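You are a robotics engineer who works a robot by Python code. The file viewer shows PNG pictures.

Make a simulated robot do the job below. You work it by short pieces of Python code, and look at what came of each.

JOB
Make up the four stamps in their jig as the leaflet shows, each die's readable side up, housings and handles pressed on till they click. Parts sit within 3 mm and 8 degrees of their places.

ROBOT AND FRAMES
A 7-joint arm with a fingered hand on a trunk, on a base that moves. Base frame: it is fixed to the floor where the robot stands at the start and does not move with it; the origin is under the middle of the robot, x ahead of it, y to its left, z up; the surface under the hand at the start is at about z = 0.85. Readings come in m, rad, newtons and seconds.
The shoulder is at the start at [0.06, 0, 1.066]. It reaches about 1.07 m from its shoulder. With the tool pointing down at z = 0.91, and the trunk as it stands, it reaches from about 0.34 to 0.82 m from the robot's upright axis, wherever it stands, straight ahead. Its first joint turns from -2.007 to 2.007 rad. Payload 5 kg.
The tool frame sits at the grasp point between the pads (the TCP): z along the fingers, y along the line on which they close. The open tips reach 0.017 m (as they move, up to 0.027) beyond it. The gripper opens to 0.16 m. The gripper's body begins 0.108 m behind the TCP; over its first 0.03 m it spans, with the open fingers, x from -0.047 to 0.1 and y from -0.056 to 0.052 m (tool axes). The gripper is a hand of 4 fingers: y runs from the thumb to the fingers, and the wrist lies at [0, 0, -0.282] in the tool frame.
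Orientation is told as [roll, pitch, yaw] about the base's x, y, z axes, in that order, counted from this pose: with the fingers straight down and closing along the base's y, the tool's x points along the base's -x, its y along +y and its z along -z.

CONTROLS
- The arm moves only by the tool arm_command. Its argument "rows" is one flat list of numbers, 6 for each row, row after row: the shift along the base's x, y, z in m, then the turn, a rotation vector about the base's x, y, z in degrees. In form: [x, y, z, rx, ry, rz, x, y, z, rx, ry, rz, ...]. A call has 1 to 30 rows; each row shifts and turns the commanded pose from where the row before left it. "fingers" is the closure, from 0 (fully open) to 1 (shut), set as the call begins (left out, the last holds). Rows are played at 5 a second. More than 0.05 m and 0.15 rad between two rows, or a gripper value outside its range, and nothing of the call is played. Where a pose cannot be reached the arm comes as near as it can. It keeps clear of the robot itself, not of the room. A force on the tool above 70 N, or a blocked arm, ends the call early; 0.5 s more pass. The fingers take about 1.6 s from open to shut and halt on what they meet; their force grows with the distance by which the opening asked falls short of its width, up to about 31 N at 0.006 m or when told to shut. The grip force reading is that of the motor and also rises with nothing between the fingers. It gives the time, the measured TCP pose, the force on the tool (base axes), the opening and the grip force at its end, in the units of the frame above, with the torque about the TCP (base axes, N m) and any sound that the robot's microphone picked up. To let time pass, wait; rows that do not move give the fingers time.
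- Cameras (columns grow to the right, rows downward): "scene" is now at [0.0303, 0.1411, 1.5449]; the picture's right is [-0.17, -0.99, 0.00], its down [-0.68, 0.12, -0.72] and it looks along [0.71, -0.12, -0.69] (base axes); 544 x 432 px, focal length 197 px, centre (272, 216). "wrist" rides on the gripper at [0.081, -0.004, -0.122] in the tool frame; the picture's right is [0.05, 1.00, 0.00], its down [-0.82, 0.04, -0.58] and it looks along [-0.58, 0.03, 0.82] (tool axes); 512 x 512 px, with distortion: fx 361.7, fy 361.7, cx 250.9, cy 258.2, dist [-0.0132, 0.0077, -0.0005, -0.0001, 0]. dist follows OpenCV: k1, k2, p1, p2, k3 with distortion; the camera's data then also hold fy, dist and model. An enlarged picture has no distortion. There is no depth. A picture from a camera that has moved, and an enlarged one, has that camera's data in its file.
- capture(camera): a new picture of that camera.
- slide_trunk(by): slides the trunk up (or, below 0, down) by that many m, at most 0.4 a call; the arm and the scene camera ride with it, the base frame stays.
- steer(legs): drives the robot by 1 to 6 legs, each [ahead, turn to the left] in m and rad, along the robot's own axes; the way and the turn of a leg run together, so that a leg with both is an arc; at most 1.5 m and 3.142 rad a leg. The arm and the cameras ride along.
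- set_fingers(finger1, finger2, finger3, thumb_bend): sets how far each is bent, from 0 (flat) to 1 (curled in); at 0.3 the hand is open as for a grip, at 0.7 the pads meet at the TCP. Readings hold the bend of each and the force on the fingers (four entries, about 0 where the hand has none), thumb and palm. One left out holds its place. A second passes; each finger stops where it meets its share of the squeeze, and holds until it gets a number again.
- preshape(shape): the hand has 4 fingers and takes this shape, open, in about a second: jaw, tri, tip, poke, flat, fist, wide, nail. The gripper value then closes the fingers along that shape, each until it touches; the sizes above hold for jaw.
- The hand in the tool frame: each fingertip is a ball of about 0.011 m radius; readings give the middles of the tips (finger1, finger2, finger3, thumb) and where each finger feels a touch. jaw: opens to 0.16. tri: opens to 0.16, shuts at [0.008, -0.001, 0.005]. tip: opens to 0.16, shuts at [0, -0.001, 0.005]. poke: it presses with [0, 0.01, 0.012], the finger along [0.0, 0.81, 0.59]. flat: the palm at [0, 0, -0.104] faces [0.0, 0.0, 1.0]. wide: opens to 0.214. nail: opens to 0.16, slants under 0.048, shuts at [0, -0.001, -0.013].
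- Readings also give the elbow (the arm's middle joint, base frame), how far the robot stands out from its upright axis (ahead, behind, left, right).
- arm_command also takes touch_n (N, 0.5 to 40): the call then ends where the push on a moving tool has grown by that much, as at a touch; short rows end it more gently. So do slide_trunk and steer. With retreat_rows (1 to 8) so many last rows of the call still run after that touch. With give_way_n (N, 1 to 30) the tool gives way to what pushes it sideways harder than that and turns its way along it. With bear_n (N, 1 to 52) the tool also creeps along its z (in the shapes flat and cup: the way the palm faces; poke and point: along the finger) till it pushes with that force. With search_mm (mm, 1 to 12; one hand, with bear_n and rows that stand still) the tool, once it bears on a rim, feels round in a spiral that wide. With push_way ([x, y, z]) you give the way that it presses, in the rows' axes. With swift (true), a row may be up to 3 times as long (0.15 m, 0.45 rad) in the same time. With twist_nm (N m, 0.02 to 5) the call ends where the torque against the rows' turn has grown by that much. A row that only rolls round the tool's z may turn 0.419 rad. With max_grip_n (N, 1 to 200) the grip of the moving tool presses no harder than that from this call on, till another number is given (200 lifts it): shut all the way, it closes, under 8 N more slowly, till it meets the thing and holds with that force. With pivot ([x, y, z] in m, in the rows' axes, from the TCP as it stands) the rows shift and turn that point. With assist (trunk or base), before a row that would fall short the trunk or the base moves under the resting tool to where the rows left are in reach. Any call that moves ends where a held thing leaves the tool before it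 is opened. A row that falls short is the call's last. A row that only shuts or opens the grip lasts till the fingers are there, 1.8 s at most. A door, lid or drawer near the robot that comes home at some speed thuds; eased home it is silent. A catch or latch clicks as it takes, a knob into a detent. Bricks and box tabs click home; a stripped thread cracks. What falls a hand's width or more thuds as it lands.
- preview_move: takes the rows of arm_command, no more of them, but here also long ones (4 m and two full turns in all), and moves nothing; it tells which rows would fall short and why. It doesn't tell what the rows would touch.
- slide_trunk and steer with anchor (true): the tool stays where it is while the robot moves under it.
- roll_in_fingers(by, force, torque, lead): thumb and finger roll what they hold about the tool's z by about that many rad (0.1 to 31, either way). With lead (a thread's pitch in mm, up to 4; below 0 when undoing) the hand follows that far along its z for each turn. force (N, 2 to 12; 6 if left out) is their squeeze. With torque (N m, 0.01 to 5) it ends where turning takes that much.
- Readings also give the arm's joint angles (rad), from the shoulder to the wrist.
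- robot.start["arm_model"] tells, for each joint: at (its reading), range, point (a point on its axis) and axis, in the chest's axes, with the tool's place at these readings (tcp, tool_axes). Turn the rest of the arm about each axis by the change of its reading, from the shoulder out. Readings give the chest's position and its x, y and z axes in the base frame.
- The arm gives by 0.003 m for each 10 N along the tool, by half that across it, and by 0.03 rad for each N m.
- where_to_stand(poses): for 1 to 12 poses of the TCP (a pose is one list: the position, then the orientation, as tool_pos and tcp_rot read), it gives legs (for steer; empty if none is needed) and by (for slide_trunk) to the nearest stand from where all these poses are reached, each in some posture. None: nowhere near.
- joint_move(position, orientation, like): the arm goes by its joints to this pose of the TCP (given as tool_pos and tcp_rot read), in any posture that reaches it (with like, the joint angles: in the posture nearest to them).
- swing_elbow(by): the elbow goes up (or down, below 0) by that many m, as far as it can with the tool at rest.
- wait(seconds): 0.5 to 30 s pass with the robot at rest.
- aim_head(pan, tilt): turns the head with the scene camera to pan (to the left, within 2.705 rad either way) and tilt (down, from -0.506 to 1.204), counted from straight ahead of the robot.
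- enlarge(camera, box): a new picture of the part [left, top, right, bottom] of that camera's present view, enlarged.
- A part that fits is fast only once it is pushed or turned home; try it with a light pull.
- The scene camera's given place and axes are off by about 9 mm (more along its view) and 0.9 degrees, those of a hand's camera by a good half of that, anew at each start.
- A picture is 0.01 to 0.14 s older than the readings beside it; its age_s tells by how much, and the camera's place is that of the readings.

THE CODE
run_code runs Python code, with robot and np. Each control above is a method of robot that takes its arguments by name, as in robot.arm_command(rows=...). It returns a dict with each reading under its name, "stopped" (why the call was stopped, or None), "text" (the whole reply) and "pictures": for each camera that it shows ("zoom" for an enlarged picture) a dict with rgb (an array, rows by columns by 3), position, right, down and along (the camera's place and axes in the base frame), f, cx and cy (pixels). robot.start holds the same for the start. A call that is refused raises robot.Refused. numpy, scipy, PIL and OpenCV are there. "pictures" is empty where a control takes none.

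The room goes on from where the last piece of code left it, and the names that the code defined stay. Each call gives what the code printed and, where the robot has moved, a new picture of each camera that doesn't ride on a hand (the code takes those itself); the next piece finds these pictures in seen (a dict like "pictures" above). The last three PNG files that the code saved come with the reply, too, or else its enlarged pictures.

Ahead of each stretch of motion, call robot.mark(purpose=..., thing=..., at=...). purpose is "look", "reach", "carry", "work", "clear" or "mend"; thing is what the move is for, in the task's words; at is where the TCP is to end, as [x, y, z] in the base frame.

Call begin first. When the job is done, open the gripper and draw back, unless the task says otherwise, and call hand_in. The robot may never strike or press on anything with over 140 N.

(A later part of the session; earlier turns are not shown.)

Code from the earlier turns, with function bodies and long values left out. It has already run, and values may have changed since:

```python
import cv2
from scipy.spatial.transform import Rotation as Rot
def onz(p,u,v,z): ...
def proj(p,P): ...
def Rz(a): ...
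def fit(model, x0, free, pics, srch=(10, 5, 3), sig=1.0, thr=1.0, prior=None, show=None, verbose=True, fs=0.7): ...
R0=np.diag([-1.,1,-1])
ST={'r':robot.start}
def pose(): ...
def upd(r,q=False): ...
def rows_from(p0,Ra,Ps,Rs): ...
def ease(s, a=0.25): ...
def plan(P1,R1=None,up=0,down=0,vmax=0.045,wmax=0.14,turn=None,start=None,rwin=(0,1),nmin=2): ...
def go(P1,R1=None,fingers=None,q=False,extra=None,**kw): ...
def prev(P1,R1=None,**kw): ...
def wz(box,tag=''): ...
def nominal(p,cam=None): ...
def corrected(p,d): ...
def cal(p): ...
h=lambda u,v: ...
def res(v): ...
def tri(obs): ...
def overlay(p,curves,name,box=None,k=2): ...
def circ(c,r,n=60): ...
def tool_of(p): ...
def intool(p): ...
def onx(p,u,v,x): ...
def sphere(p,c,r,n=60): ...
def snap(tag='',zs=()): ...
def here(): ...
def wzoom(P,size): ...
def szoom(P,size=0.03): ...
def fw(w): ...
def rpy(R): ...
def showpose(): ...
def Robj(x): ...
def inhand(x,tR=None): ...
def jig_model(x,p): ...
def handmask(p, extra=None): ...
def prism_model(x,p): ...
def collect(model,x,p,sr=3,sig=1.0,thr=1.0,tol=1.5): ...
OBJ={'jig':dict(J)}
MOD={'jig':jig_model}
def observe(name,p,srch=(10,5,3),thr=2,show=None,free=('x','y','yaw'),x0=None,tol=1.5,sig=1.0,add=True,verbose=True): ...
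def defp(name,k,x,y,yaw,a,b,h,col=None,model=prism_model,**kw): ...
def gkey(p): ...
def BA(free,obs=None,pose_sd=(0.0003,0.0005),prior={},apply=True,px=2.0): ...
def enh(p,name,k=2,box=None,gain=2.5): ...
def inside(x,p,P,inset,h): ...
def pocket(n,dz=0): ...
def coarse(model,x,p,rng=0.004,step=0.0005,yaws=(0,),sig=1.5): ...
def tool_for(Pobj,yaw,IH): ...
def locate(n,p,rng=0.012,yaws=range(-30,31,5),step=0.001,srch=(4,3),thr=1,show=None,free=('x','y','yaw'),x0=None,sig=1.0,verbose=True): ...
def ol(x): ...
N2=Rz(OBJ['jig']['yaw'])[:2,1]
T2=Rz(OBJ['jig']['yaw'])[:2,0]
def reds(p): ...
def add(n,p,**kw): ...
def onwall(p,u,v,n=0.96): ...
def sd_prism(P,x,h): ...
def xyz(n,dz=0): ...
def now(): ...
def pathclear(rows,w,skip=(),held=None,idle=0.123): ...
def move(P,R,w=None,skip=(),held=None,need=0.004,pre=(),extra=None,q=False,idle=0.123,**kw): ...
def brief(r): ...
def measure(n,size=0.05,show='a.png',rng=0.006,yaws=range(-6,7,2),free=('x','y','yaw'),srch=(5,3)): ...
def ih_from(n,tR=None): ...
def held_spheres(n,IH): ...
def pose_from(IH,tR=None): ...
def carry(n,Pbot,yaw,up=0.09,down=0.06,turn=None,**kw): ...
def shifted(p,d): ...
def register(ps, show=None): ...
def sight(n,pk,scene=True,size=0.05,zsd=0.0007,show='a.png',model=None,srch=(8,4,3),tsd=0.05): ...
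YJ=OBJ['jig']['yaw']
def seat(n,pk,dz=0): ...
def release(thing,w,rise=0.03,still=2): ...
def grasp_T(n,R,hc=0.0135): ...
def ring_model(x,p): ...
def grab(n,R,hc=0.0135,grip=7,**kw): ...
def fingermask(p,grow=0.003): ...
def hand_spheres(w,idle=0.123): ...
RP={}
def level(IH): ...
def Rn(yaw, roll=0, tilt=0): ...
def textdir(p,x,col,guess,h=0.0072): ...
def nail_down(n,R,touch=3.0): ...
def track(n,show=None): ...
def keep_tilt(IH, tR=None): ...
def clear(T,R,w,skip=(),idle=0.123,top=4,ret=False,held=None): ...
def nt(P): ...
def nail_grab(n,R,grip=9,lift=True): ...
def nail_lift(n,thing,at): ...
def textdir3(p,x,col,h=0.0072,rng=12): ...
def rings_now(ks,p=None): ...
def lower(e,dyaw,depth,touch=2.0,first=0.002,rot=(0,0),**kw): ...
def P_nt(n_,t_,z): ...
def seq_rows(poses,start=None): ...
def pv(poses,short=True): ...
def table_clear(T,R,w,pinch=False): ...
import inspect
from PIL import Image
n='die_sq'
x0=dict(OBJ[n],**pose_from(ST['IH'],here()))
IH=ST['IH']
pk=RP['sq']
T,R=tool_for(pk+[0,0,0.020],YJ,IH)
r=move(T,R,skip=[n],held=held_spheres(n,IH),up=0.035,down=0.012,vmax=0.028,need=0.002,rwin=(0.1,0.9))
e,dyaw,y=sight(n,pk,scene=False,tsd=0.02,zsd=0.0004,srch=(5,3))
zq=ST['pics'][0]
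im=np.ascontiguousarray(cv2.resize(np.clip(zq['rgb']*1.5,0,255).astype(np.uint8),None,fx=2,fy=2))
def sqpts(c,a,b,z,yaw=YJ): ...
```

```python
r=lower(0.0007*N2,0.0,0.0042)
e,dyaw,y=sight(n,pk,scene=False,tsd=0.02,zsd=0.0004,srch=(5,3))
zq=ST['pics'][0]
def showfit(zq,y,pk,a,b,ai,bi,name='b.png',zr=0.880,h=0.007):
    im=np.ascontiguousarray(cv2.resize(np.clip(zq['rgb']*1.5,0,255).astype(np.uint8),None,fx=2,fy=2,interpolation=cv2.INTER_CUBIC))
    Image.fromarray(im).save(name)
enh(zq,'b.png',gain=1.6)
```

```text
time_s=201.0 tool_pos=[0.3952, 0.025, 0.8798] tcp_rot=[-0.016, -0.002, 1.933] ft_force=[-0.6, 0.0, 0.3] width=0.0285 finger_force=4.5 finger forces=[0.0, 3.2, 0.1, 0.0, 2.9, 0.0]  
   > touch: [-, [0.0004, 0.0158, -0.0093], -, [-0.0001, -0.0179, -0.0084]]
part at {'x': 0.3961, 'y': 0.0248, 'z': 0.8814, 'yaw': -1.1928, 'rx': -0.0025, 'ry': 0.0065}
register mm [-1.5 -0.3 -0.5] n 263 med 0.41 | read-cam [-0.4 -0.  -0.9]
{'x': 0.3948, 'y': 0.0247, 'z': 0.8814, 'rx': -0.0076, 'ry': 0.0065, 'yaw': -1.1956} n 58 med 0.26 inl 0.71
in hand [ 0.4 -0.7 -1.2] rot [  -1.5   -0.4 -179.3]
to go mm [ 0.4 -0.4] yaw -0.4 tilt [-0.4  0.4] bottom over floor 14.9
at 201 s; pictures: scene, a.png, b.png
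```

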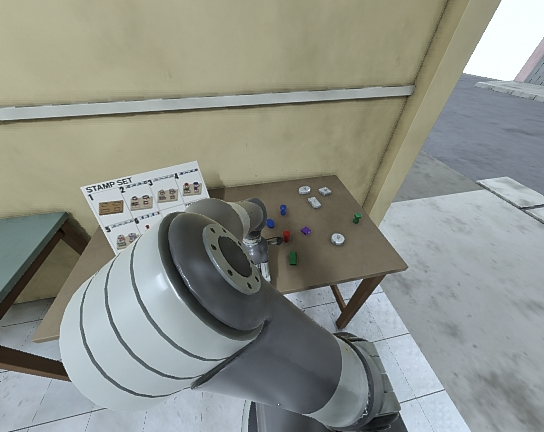

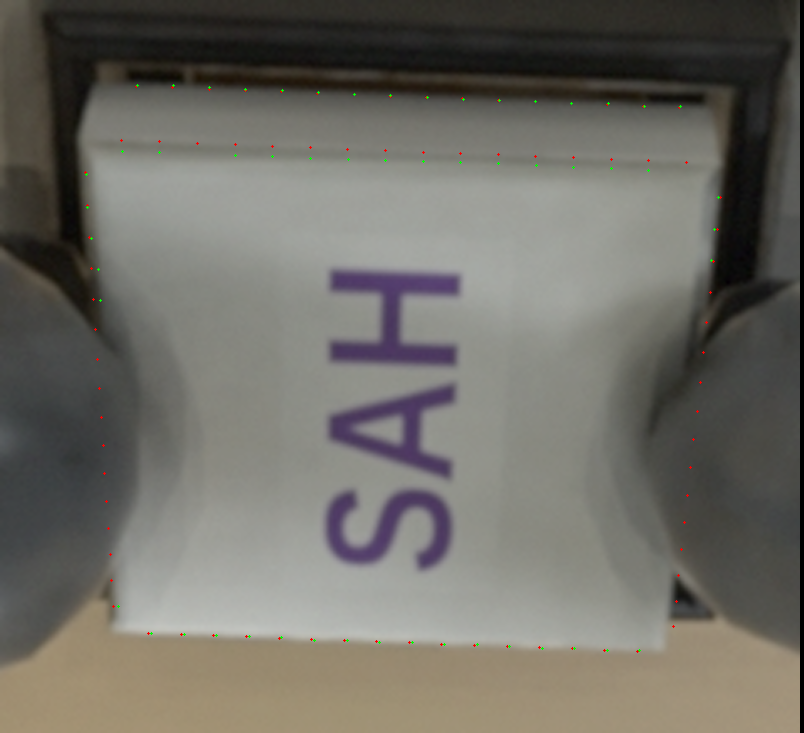

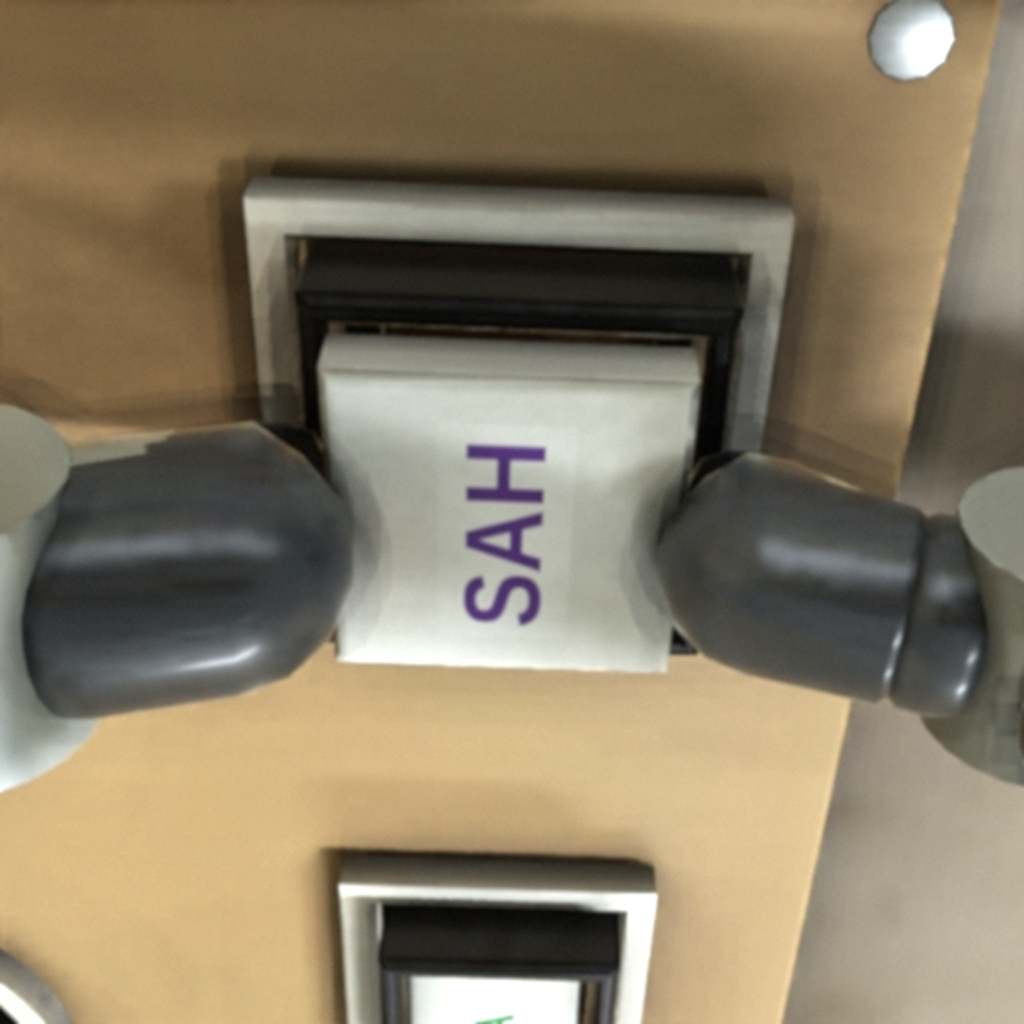

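```python
r=upd(robot.arm_command(rows=[float(-0.0005*N2[0]),float(-0.0005*N2[1]),-0.001,0,0,0.0],touch_n=2.0))
z=wzoom(pk+[0,0,0.016],0.05); enh(z,'a.png',gain=1.6)
```

```text
time_s=202.0 tool_pos=[0.3954, 0.0254, 0.8794] tcp_rot=[-0.016, -0.002, 1.933] ft_force=[-0.6, -1.0, 0.5] width=0.0288 finger_force=5.0 finger forces=[0.0, 3.9, 0.0, 0.0, 3.5, 0.0] STOP: stopped in row 1: the force on the tool changed by as much as was aske
   > touch: [-, [0.0, 0.016, -0.0082], -, [0.0004, -0.0178, -0.0082]]
at 202 s; pictures: scene, a.png
```

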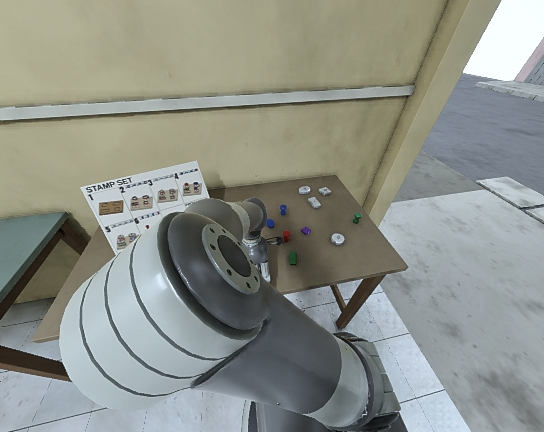

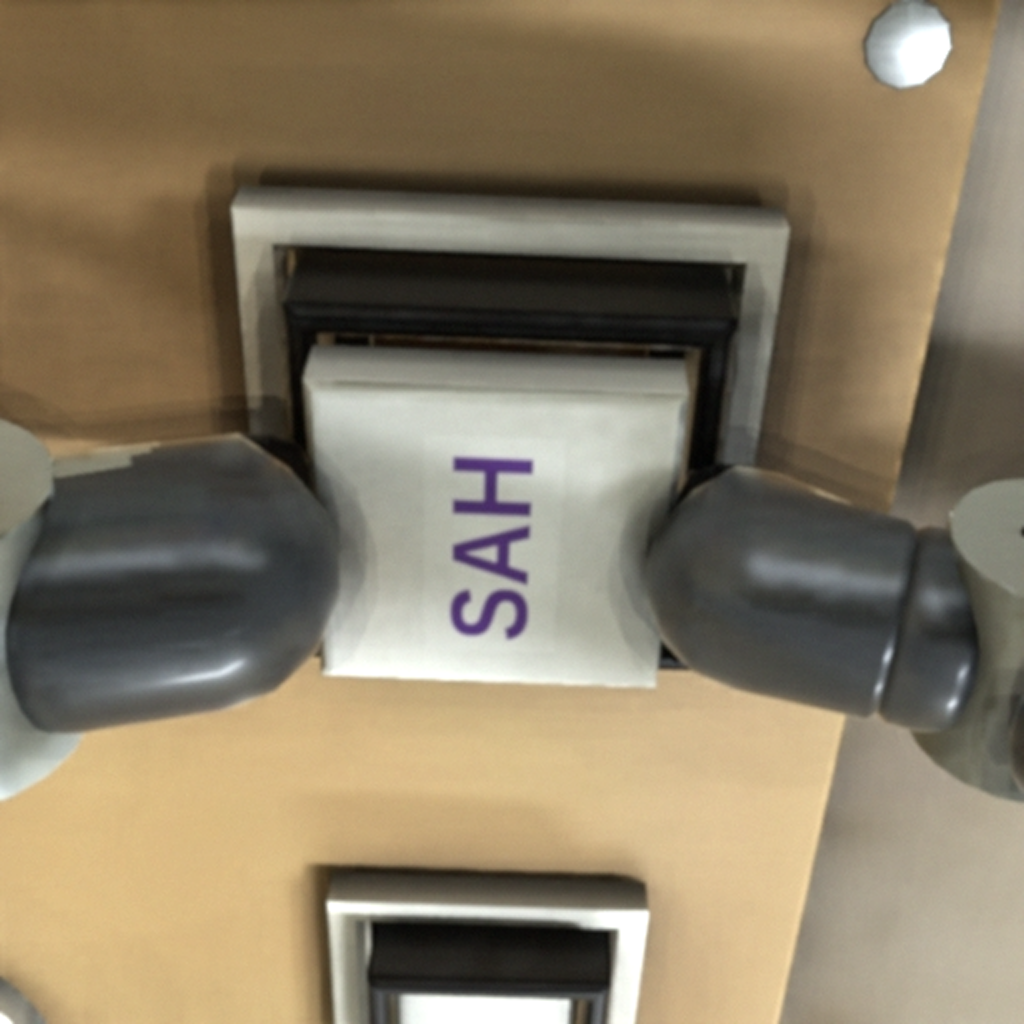

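```python
r=upd(robot.arm_command(rows=[float(-0.0009*N2[0]),float(-0.0009*N2[1]),0.0004,0,0,0.0]))
z=wzoom(pk+[0,0,0.016],0.05); enh(z,'a.png',gain=1.6)
```

```text
time_s=202.4 tool_pos=[0.3948, 0.0237, 0.8785] tcp_rot=[-0.016, -0.002, 1.933] ft_force=[-0.5, -0.3, 0.2] width=0.0289 finger_force=4.9 finger forces=[0.1, 3.7, 0.0, 0.0, 3.2, 0.1]  
   > touch: [-, [-0.0002, 0.0159, -0.0076], -, [-0.0002, -0.018, -0.0077]]
at 202 s; pictures: scene, a.png
```

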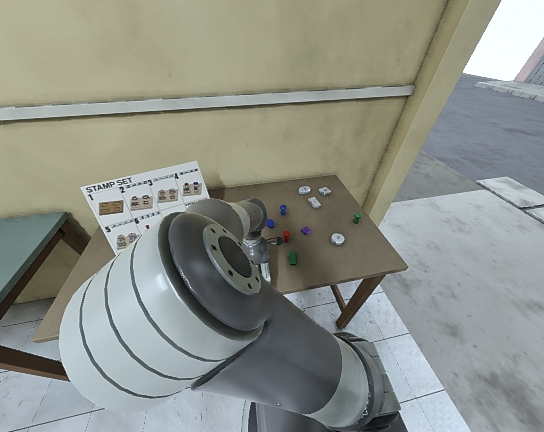

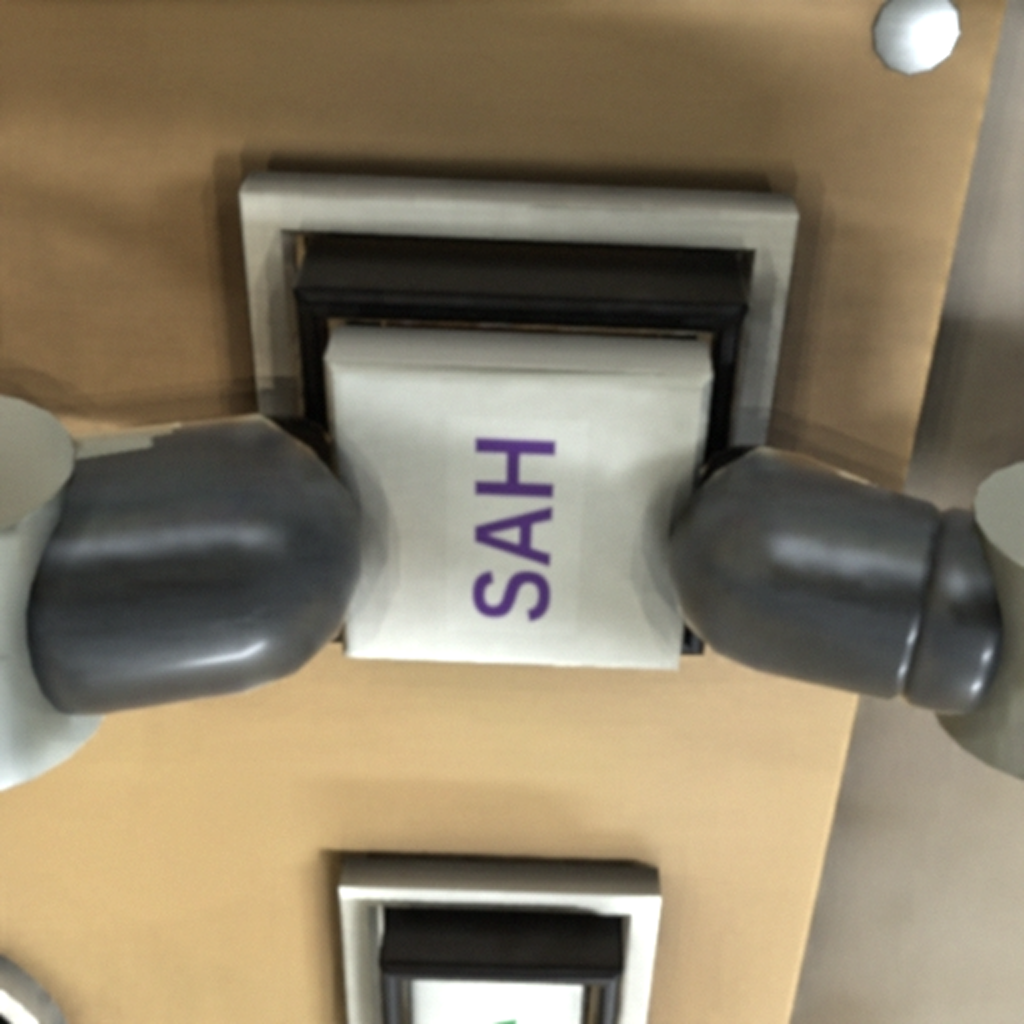

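```python
t,R=now(); robot.mark(purpose='clear',thing='square die (SAH)',at=t.tolist())
r=upd(robot.arm_command(rows=[0]*12,fingers=fw(0.043)))
z=wzoom(pk+[0,0,0.016],0.05); enh(z,'a.png',gain=1.6)
```

```text
time_s=204.0 tool_pos=[0.3949, 0.0239, 0.8786] tcp_rot=[-0.016, -0.002, 1.933] ft_force=[-0.3, -0.5, -0.4] width=0.0432 finger_force=0.0 finger forces=[0.0, 0.0, 0.0, 0.0, 0.1, 0.0]  
   > mean force: [0.01, 0.07, 0.56]
at 204 s; pictures: scene, a.png
```

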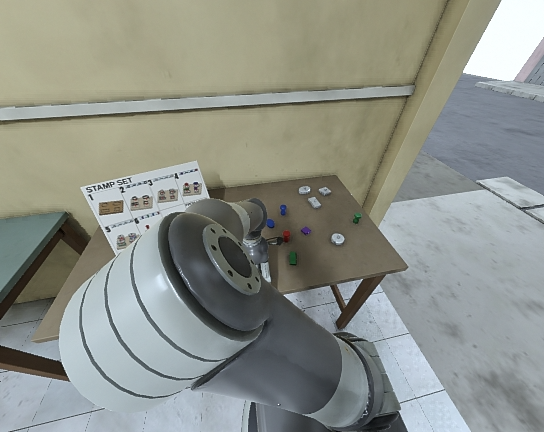

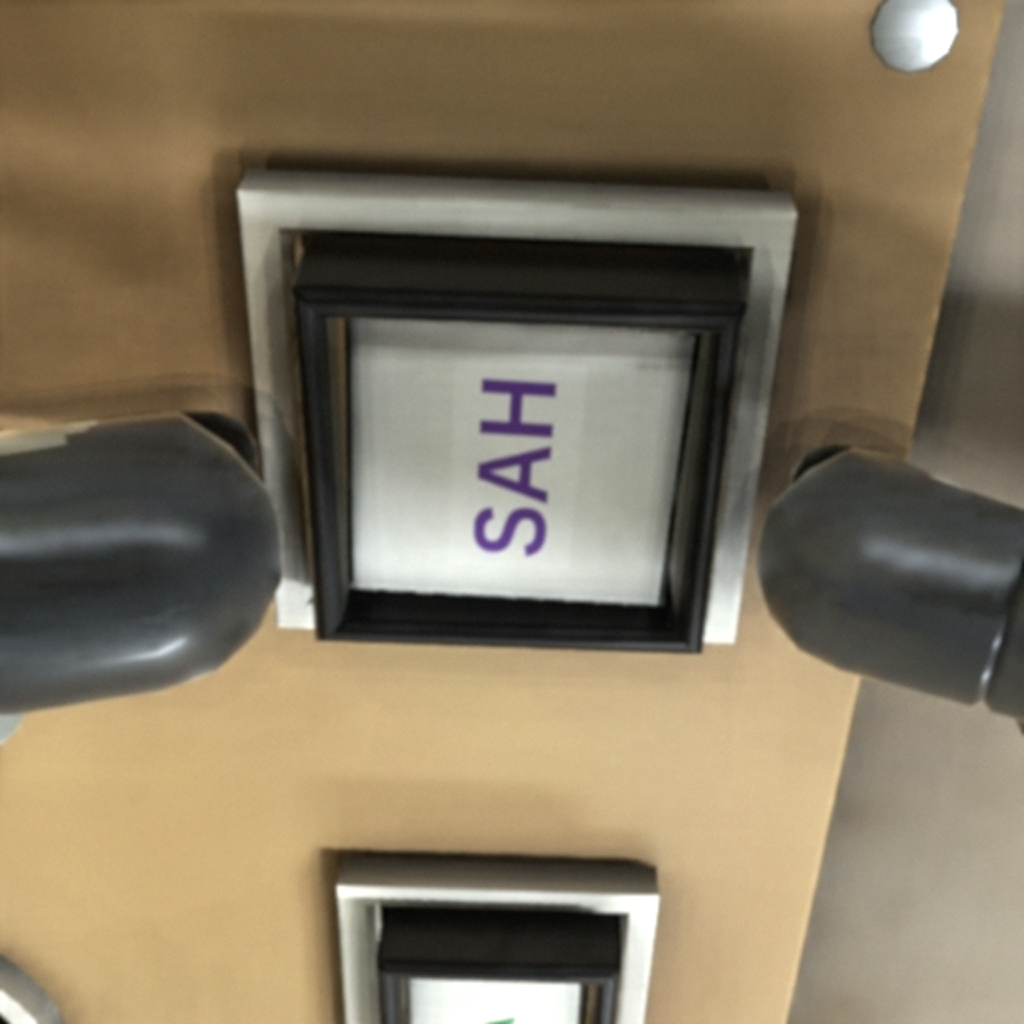

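```python
seat('die_sq',RP['sq'],0.001)
def cz(z,pts,h,k=2): return np.array([onz(z,(u+0.5)/k-0.5,(v+0.5)/k-0.5,h) for u,v in pts])
rim=cz(z,[(238,190),(797,208),(736,642),(278,628)],0.872); rg=cz(z,[(296,288),(747,303),(702,652),(317,638)],0.8795)
for Q in (rim,rg): print((Q.mean(0)-pocket('sq'))[:2]*1000,[round(np.linalg.norm(Q[i]-Q[(i+1)%4])*1000,1) for i in range(4)])
dq=cz(z,[(353,590),(660,605)],0.875); print(np.linalg.norm(dq[0]-dq[1]),nt(dq.mean(0)),nt(pocket('sq')))
print(OBJ['jig'])
for k in OBJ: print(k,{a_:(round(float(b_),4) if isinstance(b_,(float,np.floating)) else b_) for a_,b_ in OBJ[k].items() if not a_.startswith('_')})
```

```text
[ 1.06845925 -1.34500275] [np.float64(51.8), np.float64(52.1), np.float64(51.8), np.float64(51.9)]
[ 0.31621378 -0.88734127] [np.float64(41.0), np.float64(41.3), np.float64(41.3), np.float64(41.0)]
0.03333717114746759 [0.378 0.103 0.875] [0.377 0.119 0.867]
{'x': np.float64(0.41871948120354563), 'y': np.float64(0.09185507236503956), 'z': np.float64(0.8665328999749345), 'yaw': np.float64(-1.2027235755995094), 'rh': np.float64(0.005572577023434265), 'c': np.float64(0.0013900104755372308), 'w': np.float64(0.004738224231930717), 'A': np.float64(0.1051284456424237), 'B': np.float64(0.09001806979349276), 'roundu': np.float64(-0.055354406601803414), 'roundv': np.float64(0.04573012335262846), 'rounda': np.float64(0.024437221149123382), 'roundb': np.float64(0.024328612421279778), 'ovalu': np.float64(0.05169395095679177), 'ovalv': np.float64(0.04568271183325918), 'ovala': np.float64(0.03242211817668718), 'ovalb': np.float64(0.02241005184466632), 'rectu': np.float64(-0.05248507089764582), 'rectv': np.float64(-0.04648210577020278), 'recta': np.float64(0.033535884974075995), 'rectb': np.float64(0.01646803725557294), 'squ': np.float64(0.05481770523883911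), 'sqv': np.float64(-0.04649558104470518), 'sqa': np.float64(0.021451141572976236), 'sqb': np.float64(0.021486009681707764), 'pu': np.float64(-0.0002237767821921401), 'pv': np.float64(0.0006526268825367036), '_med': np.float64(0.10350948279445193), '_n': 608}
jig {'x': 0.4187, 'y': 0.0919, 'z': 0.8665, 'yaw': -1.2027, 'rh': 0.0056, 'c': 0.0014, 'w': 0.0047, 'A': 0.1051, 'B': 0.09, 'roundu': -0.0554, 'roundv': 0.0457, 'rounda': 0.0244, 'roundb': 0.0243, 'ovalu': 0.0517, 'ovalv': 0.0457, 'ovala': 0.0324, 'ovalb': 0.0224, 'rectu': -0.0525, 'rectv': -0.0465, 'recta': 0.0335, 'rectb': 0.0165, 'squ': 0.0548, 'sqv': -0.0465, 'sqa': 0.0215, 'sqb': 0.0215, 'pu': -0.0002, 'pv': 0.0007}
pad_rect {'k': 'r', 'x': 0.4824, 'y': -0.1098, 'z': 0.85, 'yaw': 0.1065, 'a': 0.0288, 'b': 0.0117, 'h': 0.0075, 'col': [-1, 1, 0]}
pad_sq {'k': 'r', 'x': 0.6417, 'y': -0.1548, 'z': 0.85, 'yaw': -0.7295, 'a': 0.0163, 'b': 0.0162, 'h': 0.0084, 'col': [0.2, -1.2, 1]}
pad_oval {'k': 'e', 'x': 0.6595, 'y': 0.0147, 'z': 0.85, 'yaw': 0.4728, 'a': 0.0276, 'b': 0.0178, 'h': 0.0076, 'col': [-0.7, -0.3, 1]}
die_sq {'k': 'r', 'x': 0.3952, 'y': 0.0242, 'z': 0.8675, 'yaw': -1.2027, 'a': 0.0171, 'b': 0.0171, 'h': 0.0062, 'col': None}
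die_round {'k': 'e', 'x': 0.4415, 'y': 0.1609, 'z': 0.8685, 'yaw': -1.2027, 'a': 0.02, 'b': 0.02, 'h': 0.0062, 'col': None}
die_oval {'k': 'e', 'x': 0.4805, 'y': 0.0602, 'z': 0.8685, 'yaw': -1.2027, 'a': 0.028, 'b': 0.018, 'h': 0.0062, 'col': None}
ring_round {'k': 'e', 'x': 0.4415, 'y': 0.1612, 'z': 0.8665, 'yaw': -1.2027, 'a': 0.0236, 'b': 0.0236, 'h': 0.0135, 'col': None, 'w': 0.003, 'l': 0.0066, 'bot': False}
ring_rect {'k': 'r', 'x': 0.3574, 'y': 0.1239, 'z': 0.8665, 'yaw': -1.2046, 'a': 0.033, 'b': 0.0156, 'h': 0.0135, 'col': None, 'w': 0.003, 'l': 0.0066, 'bot': False}
ring_sq {'k': 'r', 'x': 0.3953, 'y': 0.0243, 'z': 0.8665, 'yaw': -1.203, 'a': 0.0206, 'b': 0.0206, 'h': 0.0135, 'col': None, 'w': 0.003, 'l': 0.0066, 'bot': False}
die_rect {'k': 'r', 'x': 0.3572, 'y': 0.1239, 'z': 0.8685, 'yaw': -1.2027, 'a': 0.029, 'b': 0.012, 'h': 0.0062, 'col': None}
h_rect {'k': 'r', 'x': 0.847, 'y': -0.1903, 'z': 0.85, 'yaw': 0.4985, 'a': 0.0363, 'b': 0.0196, 'h': 0.0126, 'col': None}
h_sq {'k': 'r', 'x': 0.9587, 'y': -0.2463, 'z': 0.85, 'yaw': 0.6733, 'a': 0.0244, 'b': 0.0248, 'h': 0.0126, 'col': None}
h_oval {'k': 'e', 'x': 0.9502, 'y': -0.1317, 'z': 0.85, 'yaw': -0.9164, 'a': 0.0354, 'b': 0.0255, 'h': 0.0129, 'col': None}
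h_round {'k': 'e', 'x': 0.6124, 'y': -0.2951, 'z': 0.85, 'yaw': 0.0, 'a': 0.0271, 'b': 0.0272, 'h': 0.0135, 'col': None}
ring_oval {'k': 'e', 'a': 0.0315, 'b': 0.0218, 'h': 0.0135, 'w': 0.003, 'l': 0.0066, 'x': 0.4806, 'y': 0.0602, 'z': 0.8665, 'yaw': -1.1994, 'bot': False}
pad_round {'k': 'e', 'x': 0.8028, 'y': 0.4298, 'z': 0.85, 'yaw': 0.0, 'a': 0.0196, 'b': 0.0196, 'h': 0.0076, 'col': [1, -0.8, -0.2]}
stand {'k': 'r', 'x': 0.568, 'y': 0.4775, 'z': 0.85, 'yaw': 0.6632, 'a': 0.094, 'b': 0.208, 'h': 0.005}
block {'k': 'r', 'x': 0.595, 'y': 0.518, 'z': 0.85, 'yaw': 0.6632, 'a': 0.04, 'b': 0.145, 'h': 0.2}
at 204 s; pictures: none, as the robot has not moved
```

```python
n='pad_rect'; yd=np.degrees(OBJ[n]['yaw']); Rg=Rn(yd-180,1.5,0)
robot.mark(purpose='reach',thing='green pad',at=xyz(n,0.001).tolist())
r=move(xyz(n,0.018),Rg,w=0.034,skip=[n,'ring_sq','die_sq'],pre=[0,0,0.004,0,0,0],up=0.05,down=0.04,rwin=(0.12,0.9),need=0.002)
y=measure(n,size=0.055); print(np.degrees(y['yaw'])); enh(ST['z'],'b.png',gain=1.3)
```

```text
13 rows, path clear: jig 14, ring_oval 19, die_oval 25
time_s=207.0 tool_pos=[0.4822, -0.1101, 0.8699] tcp_rot=[0.028, -0.003, -3.041] ft_force=[-0.2, -0.1, 0.0] width=0.0335 finger_force=0.1 finger forces=[0.0, 0.0, 0.0, 0.1, 0.0, 0.0]  
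pad_rect {'x': 0.4819, 'y': -0.1115, 'yaw': 0.1052} n 64 med 0.89 inl 0.88
  shift mm [-0.1 -0.9] deg -0.1
6.026759722375935
at 207 s; pictures: scene, a.png, b.png
```

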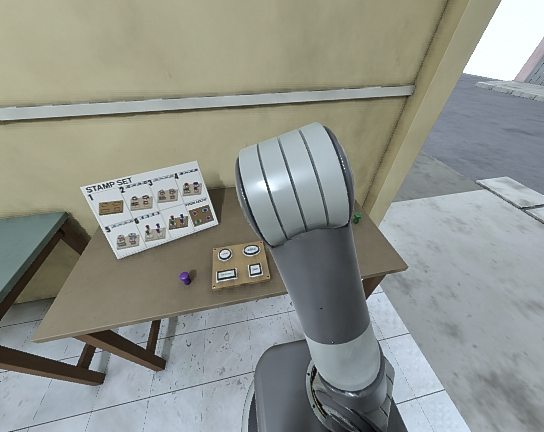

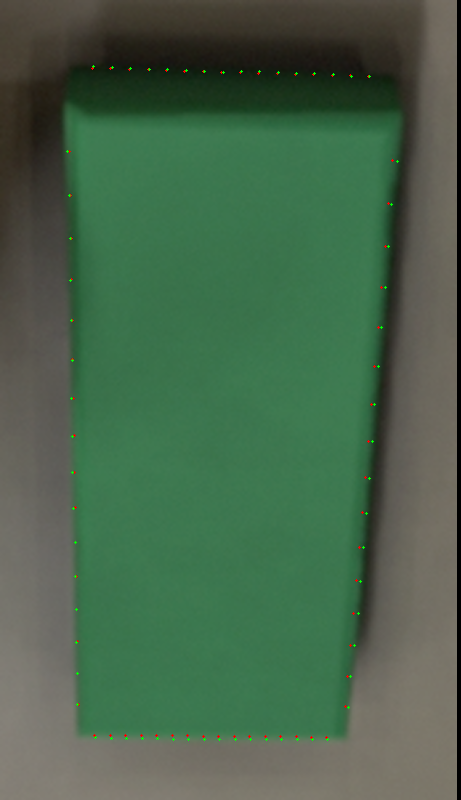

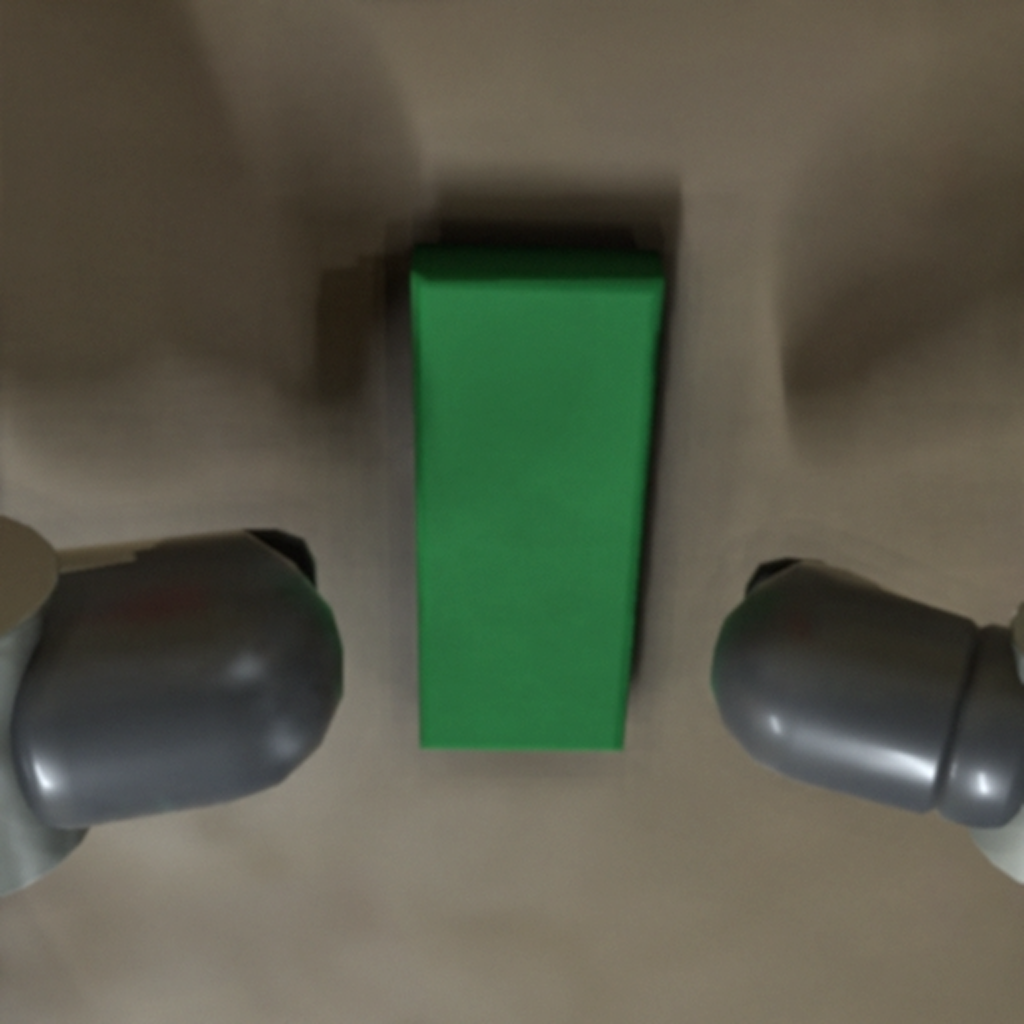

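```python
def nail_lift(n,thing,at):
    robot.mark(purpose='carry',thing=thing,at=[float(a) for a in at])
    r=upd(robot.arm_command(rows=[0,0,0.0015,0,0,0, 0,0,0.003,0,0,0, 0,0,0.004,0,0,0, 0,0,0.005,0,0,0])); print(r['fingertips']); y=track(n,'b.png'); enh(ST['z'],'a.png',gain=1.3); return y
def track(n,show=None,srch=(8,4,3)):
    x0=dict(OBJ[n],**pose_from(ST['IH'],here())); z=fingermask(wzoom([x0['x'],x0['y'],x0['z']+0.004],max(0.04,OBJ[n]['a']+0.015)),0.002)
    fr=['x','y','z','rx','ry']+(['yaw'] if x0['k']=='r' or abs(x0['a']-x0['b'])>0.001 else [])
    y=fit(MOD[n],x0,fr,[z],srch=srch,thr=1,show=show,verbose=False,prior={'z':(x0['z'],0.0004),'rx':(x0['rx'],0.015),'ry':(x0['ry'],0.015)}); ST['IH']=inhand(y); ST['z']=z; return y
yd=np.degrees(OBJ[n]['yaw']); Rg=Rn(yd-180,1.5,0)
nail_grab(n,Rg)
ft=ST['r']['fingertips']; print('centre gap less width',round(ft[1][1]-ft[3][1]-2*OBJ[n]['b'],4))
y=nail_lift(n,'green pad',np.r_[RP['rect'][:2],0.881])
```

```text
time_s=209.3 tool_pos=[0.4825, -0.1076, 0.8499] tcp_rot=[0.024, 0.005, -3.04] ft_force=[0.1, 0.1, 2.0] width=0.0334 finger_force=0.1 finger forces=[0.1, 0.1, 0.1, 0.1, 0.6, 0.0] STOP: stopped in row 9: the force on the tool changed by as much as was aske
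   > touch: [-, -, -, [-0.0001, -0.0305, -0.0013]]
time_s=210.1 tool_pos=[0.483, -0.1076, 0.8486] tcp_rot=[0.024, 0.005, -3.04] ft_force=[0.1, 0.0, 2.8] width=0.0338 finger_force=0.0 finger forces=[0.0, 1.8, 0.0, 0.0, 1.7, 0.0]  
   > mean force: [0.04, 0.75, 2.46]
   > touch: [-, [-0.0024, 0.0213, -0.001], -, [0.0005, -0.0302, -0.0021]]
at [ 1.   1.6 -1. ]
time_s=211.6 tool_pos=[0.483, -0.1092, 0.8488] tcp_rot=[0.029, 0.006, -3.04] ft_force=[-0.8, -0.7, 4.1] width=0.0181 finger_force=5.3 finger forces=[1.7, 4.8, 2.0, 0.0, 5.3, 0.0]  
   > mean force: [-0.07, 0.66, 2.89]
   > touch: [[0.0303, 0.1136, 0.002], [-0.0005, 0.0104, -0.0088], [-0.0296, 0.1146, 0.0024], [-0.0001, -0.0137, -0.0097]]
at [ 0.8  1.1 -0.9] [[0.0299, 0.1146, -0.0073], [0.0003, 0.0175, -0.0119], [-0.0293, 0.1142, -0.0075], [0.0, -0.0245, -0.0137]]
in hand [-0.6  1.3 -1. ] rot [   1.2    0.8 -179.6]
centre gap less width 0.0186
time_s=212.8 tool_pos=[0.4824, -0.1088, 0.8605] tcp_rot=[0.026, 0.005, -3.041] ft_force=[-0.8, 0.3, -0.4] width=0.0178 finger_force=5.3 finger forces=[0.1, 3.8, 0.0, 0.0, 3.8, 0.0]  
   > touch: [-, [-0.0005, 0.0097, -0.0089], -, [-0.0001, -0.0137, -0.0091]]
[[0.0303, 0.1088, -0.0023], [0.0003, 0.0175, -0.0119], [-0.0297, 0.1116, -0.0041], [0.0, -0.0245, -0.0137]]
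in hand [-0.2  1.5 -0.9] rot [   1.1    0.5 -179.5]
at 213 s; pictures: scene, b.png, a.png
```

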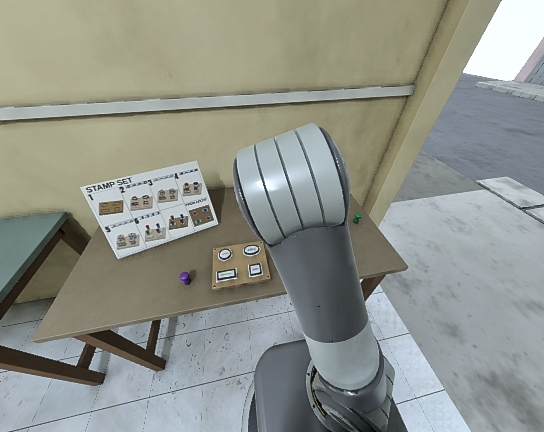

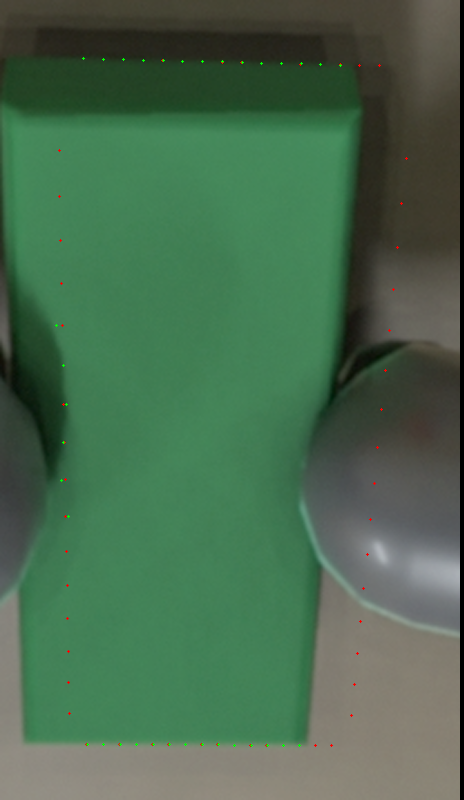

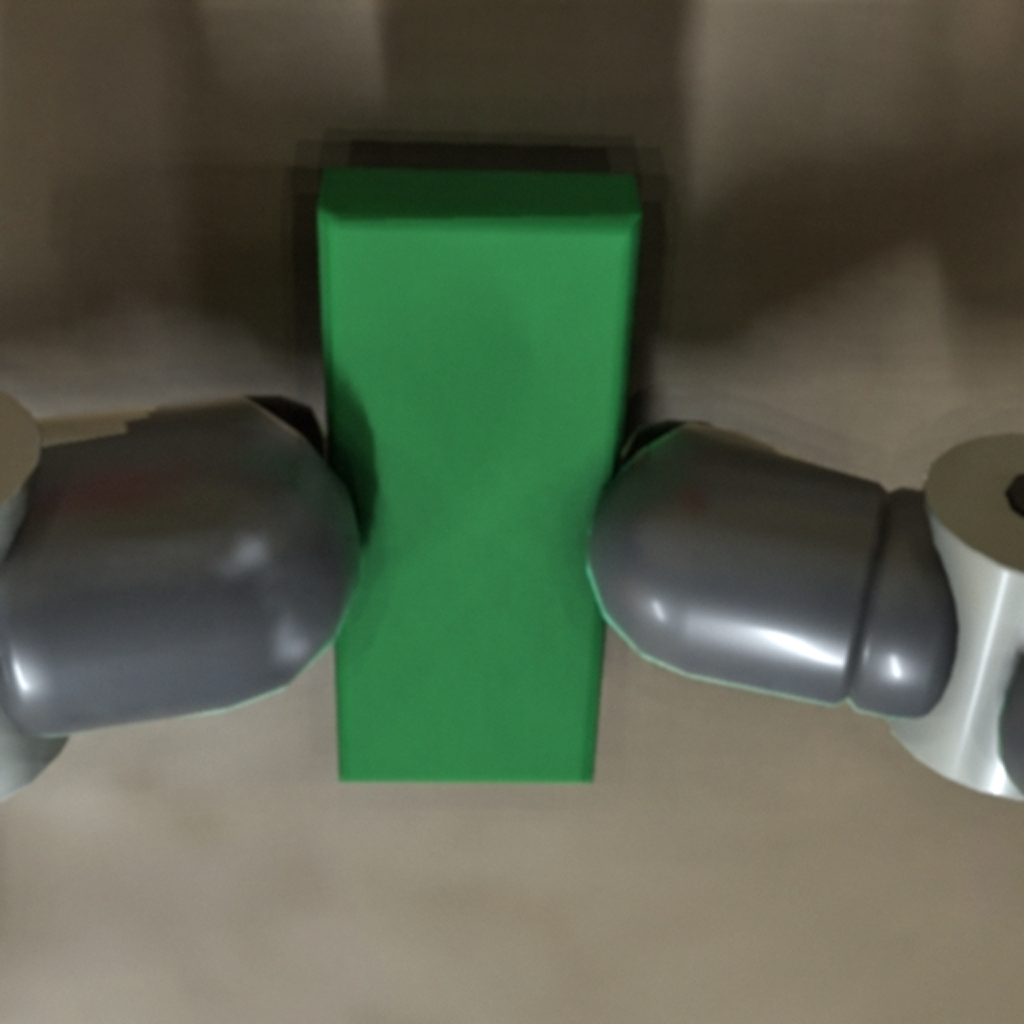

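```python
def track(n,show=None,srch=(6,4,3)):
    o,Ro=ST['IH']; ft=ST['r']['fingertips']; o=o.copy(); o[1]=(ft[1][1]+ft[3][1])/2+0.001
    x0=dict(OBJ[n],**pose_from((o,Ro),here())); z=fingermask(wzoom([x0['x'],x0['y'],x0['z']+0.004],max(0.04,OBJ[n]['a']+0.015)),0.002)
    rnd=x0['k']=='e' and abs(x0['a']-x0['b'])<0.001
    x1=coarse(MOD[n],x0,z,0.003,0.0005,(0,) if rnd else (-4,-2,0,2,4))
    fr=['x','y','z','rx','ry']+([] if rnd else ['yaw'])
    y=fit(MOD[n],x1,fr,[z],srch=srch,thr=1,show=show,verbose=True,prior={'z':(x0['z'],0.0004),'rx':(x0['rx'],0.015),'ry':(x0['ry'],0.015)}); ST['IH']=inhand(y); ST['z']=z; return y
y=track(n,'b.png')
IH=ST['IH']; pk=RP['rect']
T,R=tool_for(pk+[0,0,0.020],YJ,IH); print(T,rpy(R))
assert abs(np.degrees(rpy(R)[2])-111)<10
r=move(T,R,skip=[n],held=held_spheres(n,IH),up=0.045,down=0.016,vmax=0.028,need=0.002,rwin=(0.15,0.9))
print(r['fingertips'])
ST['use']=['rect']
e,dyaw,y=sight(n,pk,scene=False,tsd=0.03,zsd=0.0005,srch=(5,3)); enh(ST['pics'][0],'c.png',gain=1.6)
```

```text
{'x': 0.4835, 'y': -0.1071, 'z': 0.8634, 'rx': -0.0041, 'ry': -0.0115, 'yaw': 0.1107} n 55 med 0.11 inl 0.96
in hand [ 0.3 -2.2 -1.8] rot [   1.2   -0.3 -179.5]
[0.35500153 0.12346411 0.88474456] [ 0.02074525 -0.00492155  1.93082445]
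13 rows, path clear: ring_rect 6, die_rect 11, ring_sq 16
time_s=215.9 tool_pos=[0.3546, 0.1232, 0.8841] tcp_rot=[0.015, -0.008, 1.934] ft_force=[0.2, -0.7, -1.4] width=0.0178 finger_force=5.0 finger forces=[0.1, 3.7, 0.0, 0.1, 3.6, 0.1]  
   > touch: [-, [-0.0001, 0.01, -0.0092], -, [-0.0005, -0.0137, -0.0087]]
[[0.0303, 0.1088, -0.0023], [0.0003, 0.0175, -0.0119], [-0.0299, 0.1104, -0.0042], [0.0, -0.0245, -0.0137]]
register mm [-1.9  1.6 -0.3] n 93 med 0.45 | read-cam [-1.   0.3 -0.7]
{'x': 0.3558, 'y': 0.1248, 'z': 0.8863, 'rx': 0.0021, 'ry': -0.0071, 'yaw': -1.2018} n 52 med 0.11 inl 1.0
in hand [ 0.5 -2.  -1.8] rot [   1.2   -0.4 -179.7]
to go mm [ 1.4 -0.8] yaw -0.1 tilt [ 0.1 -0.4] bottom over floor 19.7
at 216 s; pictures: scene, b.png, a.png, c.png
```

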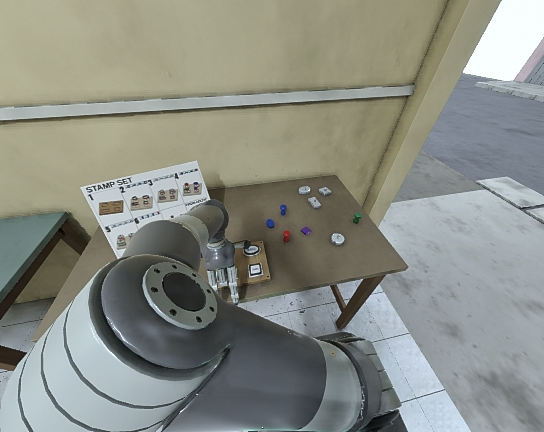

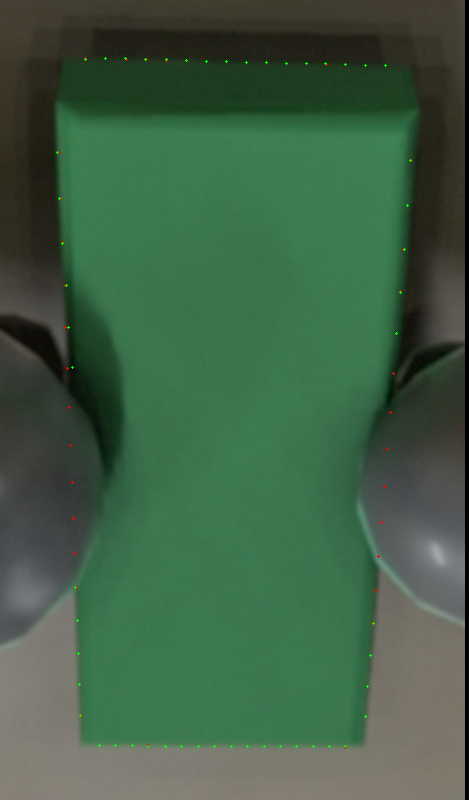

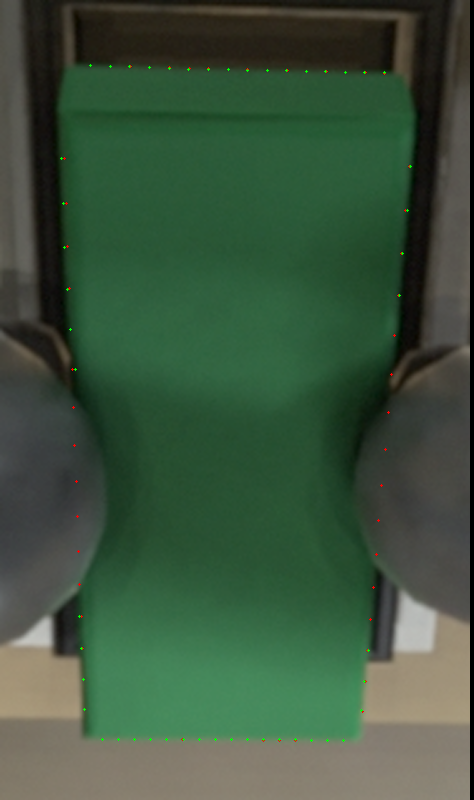

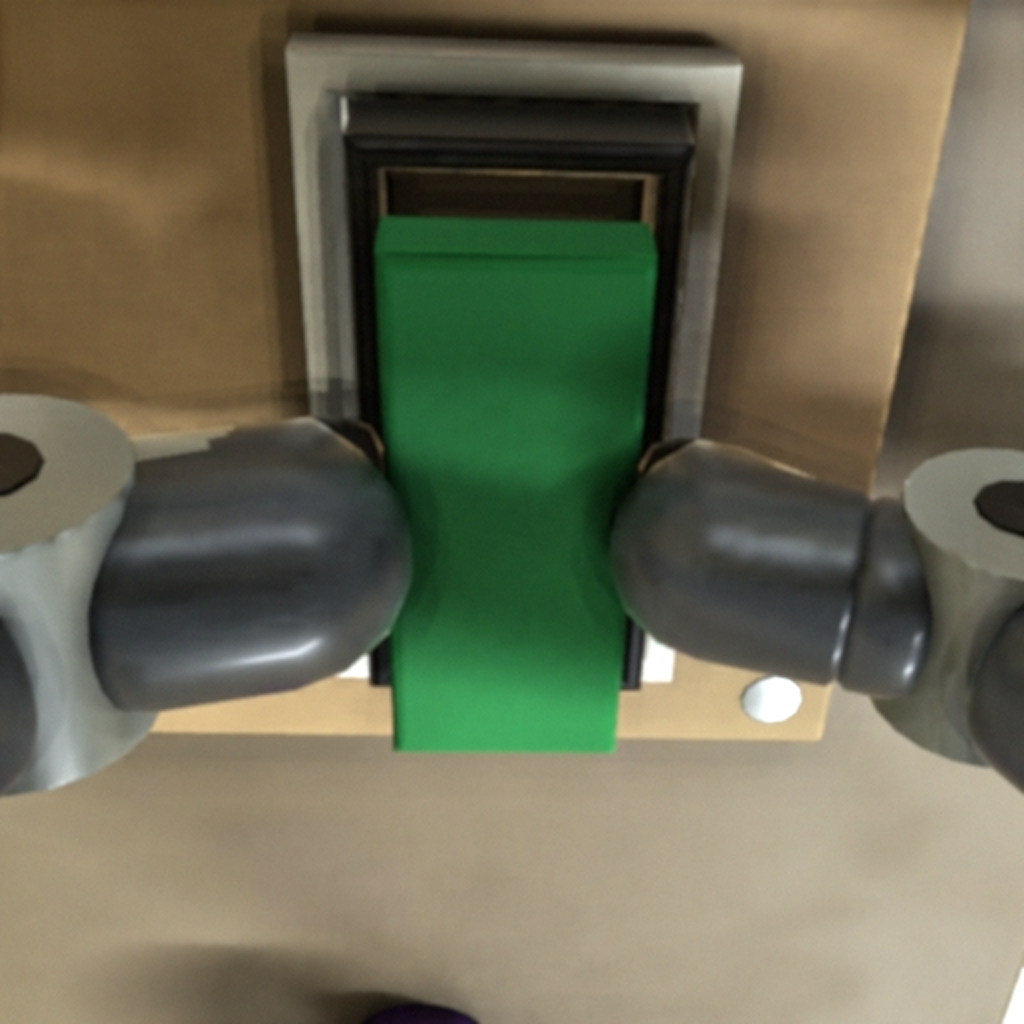

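```python
zq=ST['pics'][0]
rg=cz(zq,[(347,141),(693,148),(640,689),(371,686)],0.8792)
c=rg.mean(0); print([round(np.linalg.norm(rg[i]-rg[(i+1)%4])*1000,1) for i in range(4)],(c-pk)[:2]*1000)
d=(rg[0]+rg[1]-rg[2]-rg[3]); print(np.degrees(np.arctan2(d[1],d[0])),np.degrees(y['yaw']))
e=c[:2]-[y['x'],y['y']]; print('e',e*1000,'n,t',e@N2*1000,e@T2*1000)
```

```text
[np.float64(31.3), np.float64(65.5), np.float64(31.4), np.float64(65.3)] [-1.52222785  0.62861028]
-68.95835074531398 -68.86048264601487
e [-0.14816718 -0.21825895] n,t -0.21656138705774536 0.15063746574315903
at 216 s; pictures: none, as the robot has not moved
```

```python
r=lower(e,0.0,0.0048,touch=3.5)
z=wzoom(pk+[0,0,0.016],0.05); enh(z,'a.png',gain=1.6)
```

```text
time_s=216.9 tool_pos=[0.3544, 0.1242, 0.8796] tcp_rot=[0.015, -0.008, 1.936] ft_force=[-0.6, -0.4, 0.2] width=0.0179 finger_force=4.8 finger forces=[0.0, 3.7, 0.0, 0.0, 3.9, 0.1]  
   > touch: [-, [-0.0003, 0.0098, -0.009], -, [0.0011, -0.0143, -0.0085]]
part at {'x': 0.3566, 'y': 0.124, 'z': 0.8825, 'yaw': -1.2, 'rx': 0.0055, 'ry': -0.0056}
at 217 s; pictures: scene, a.png
```

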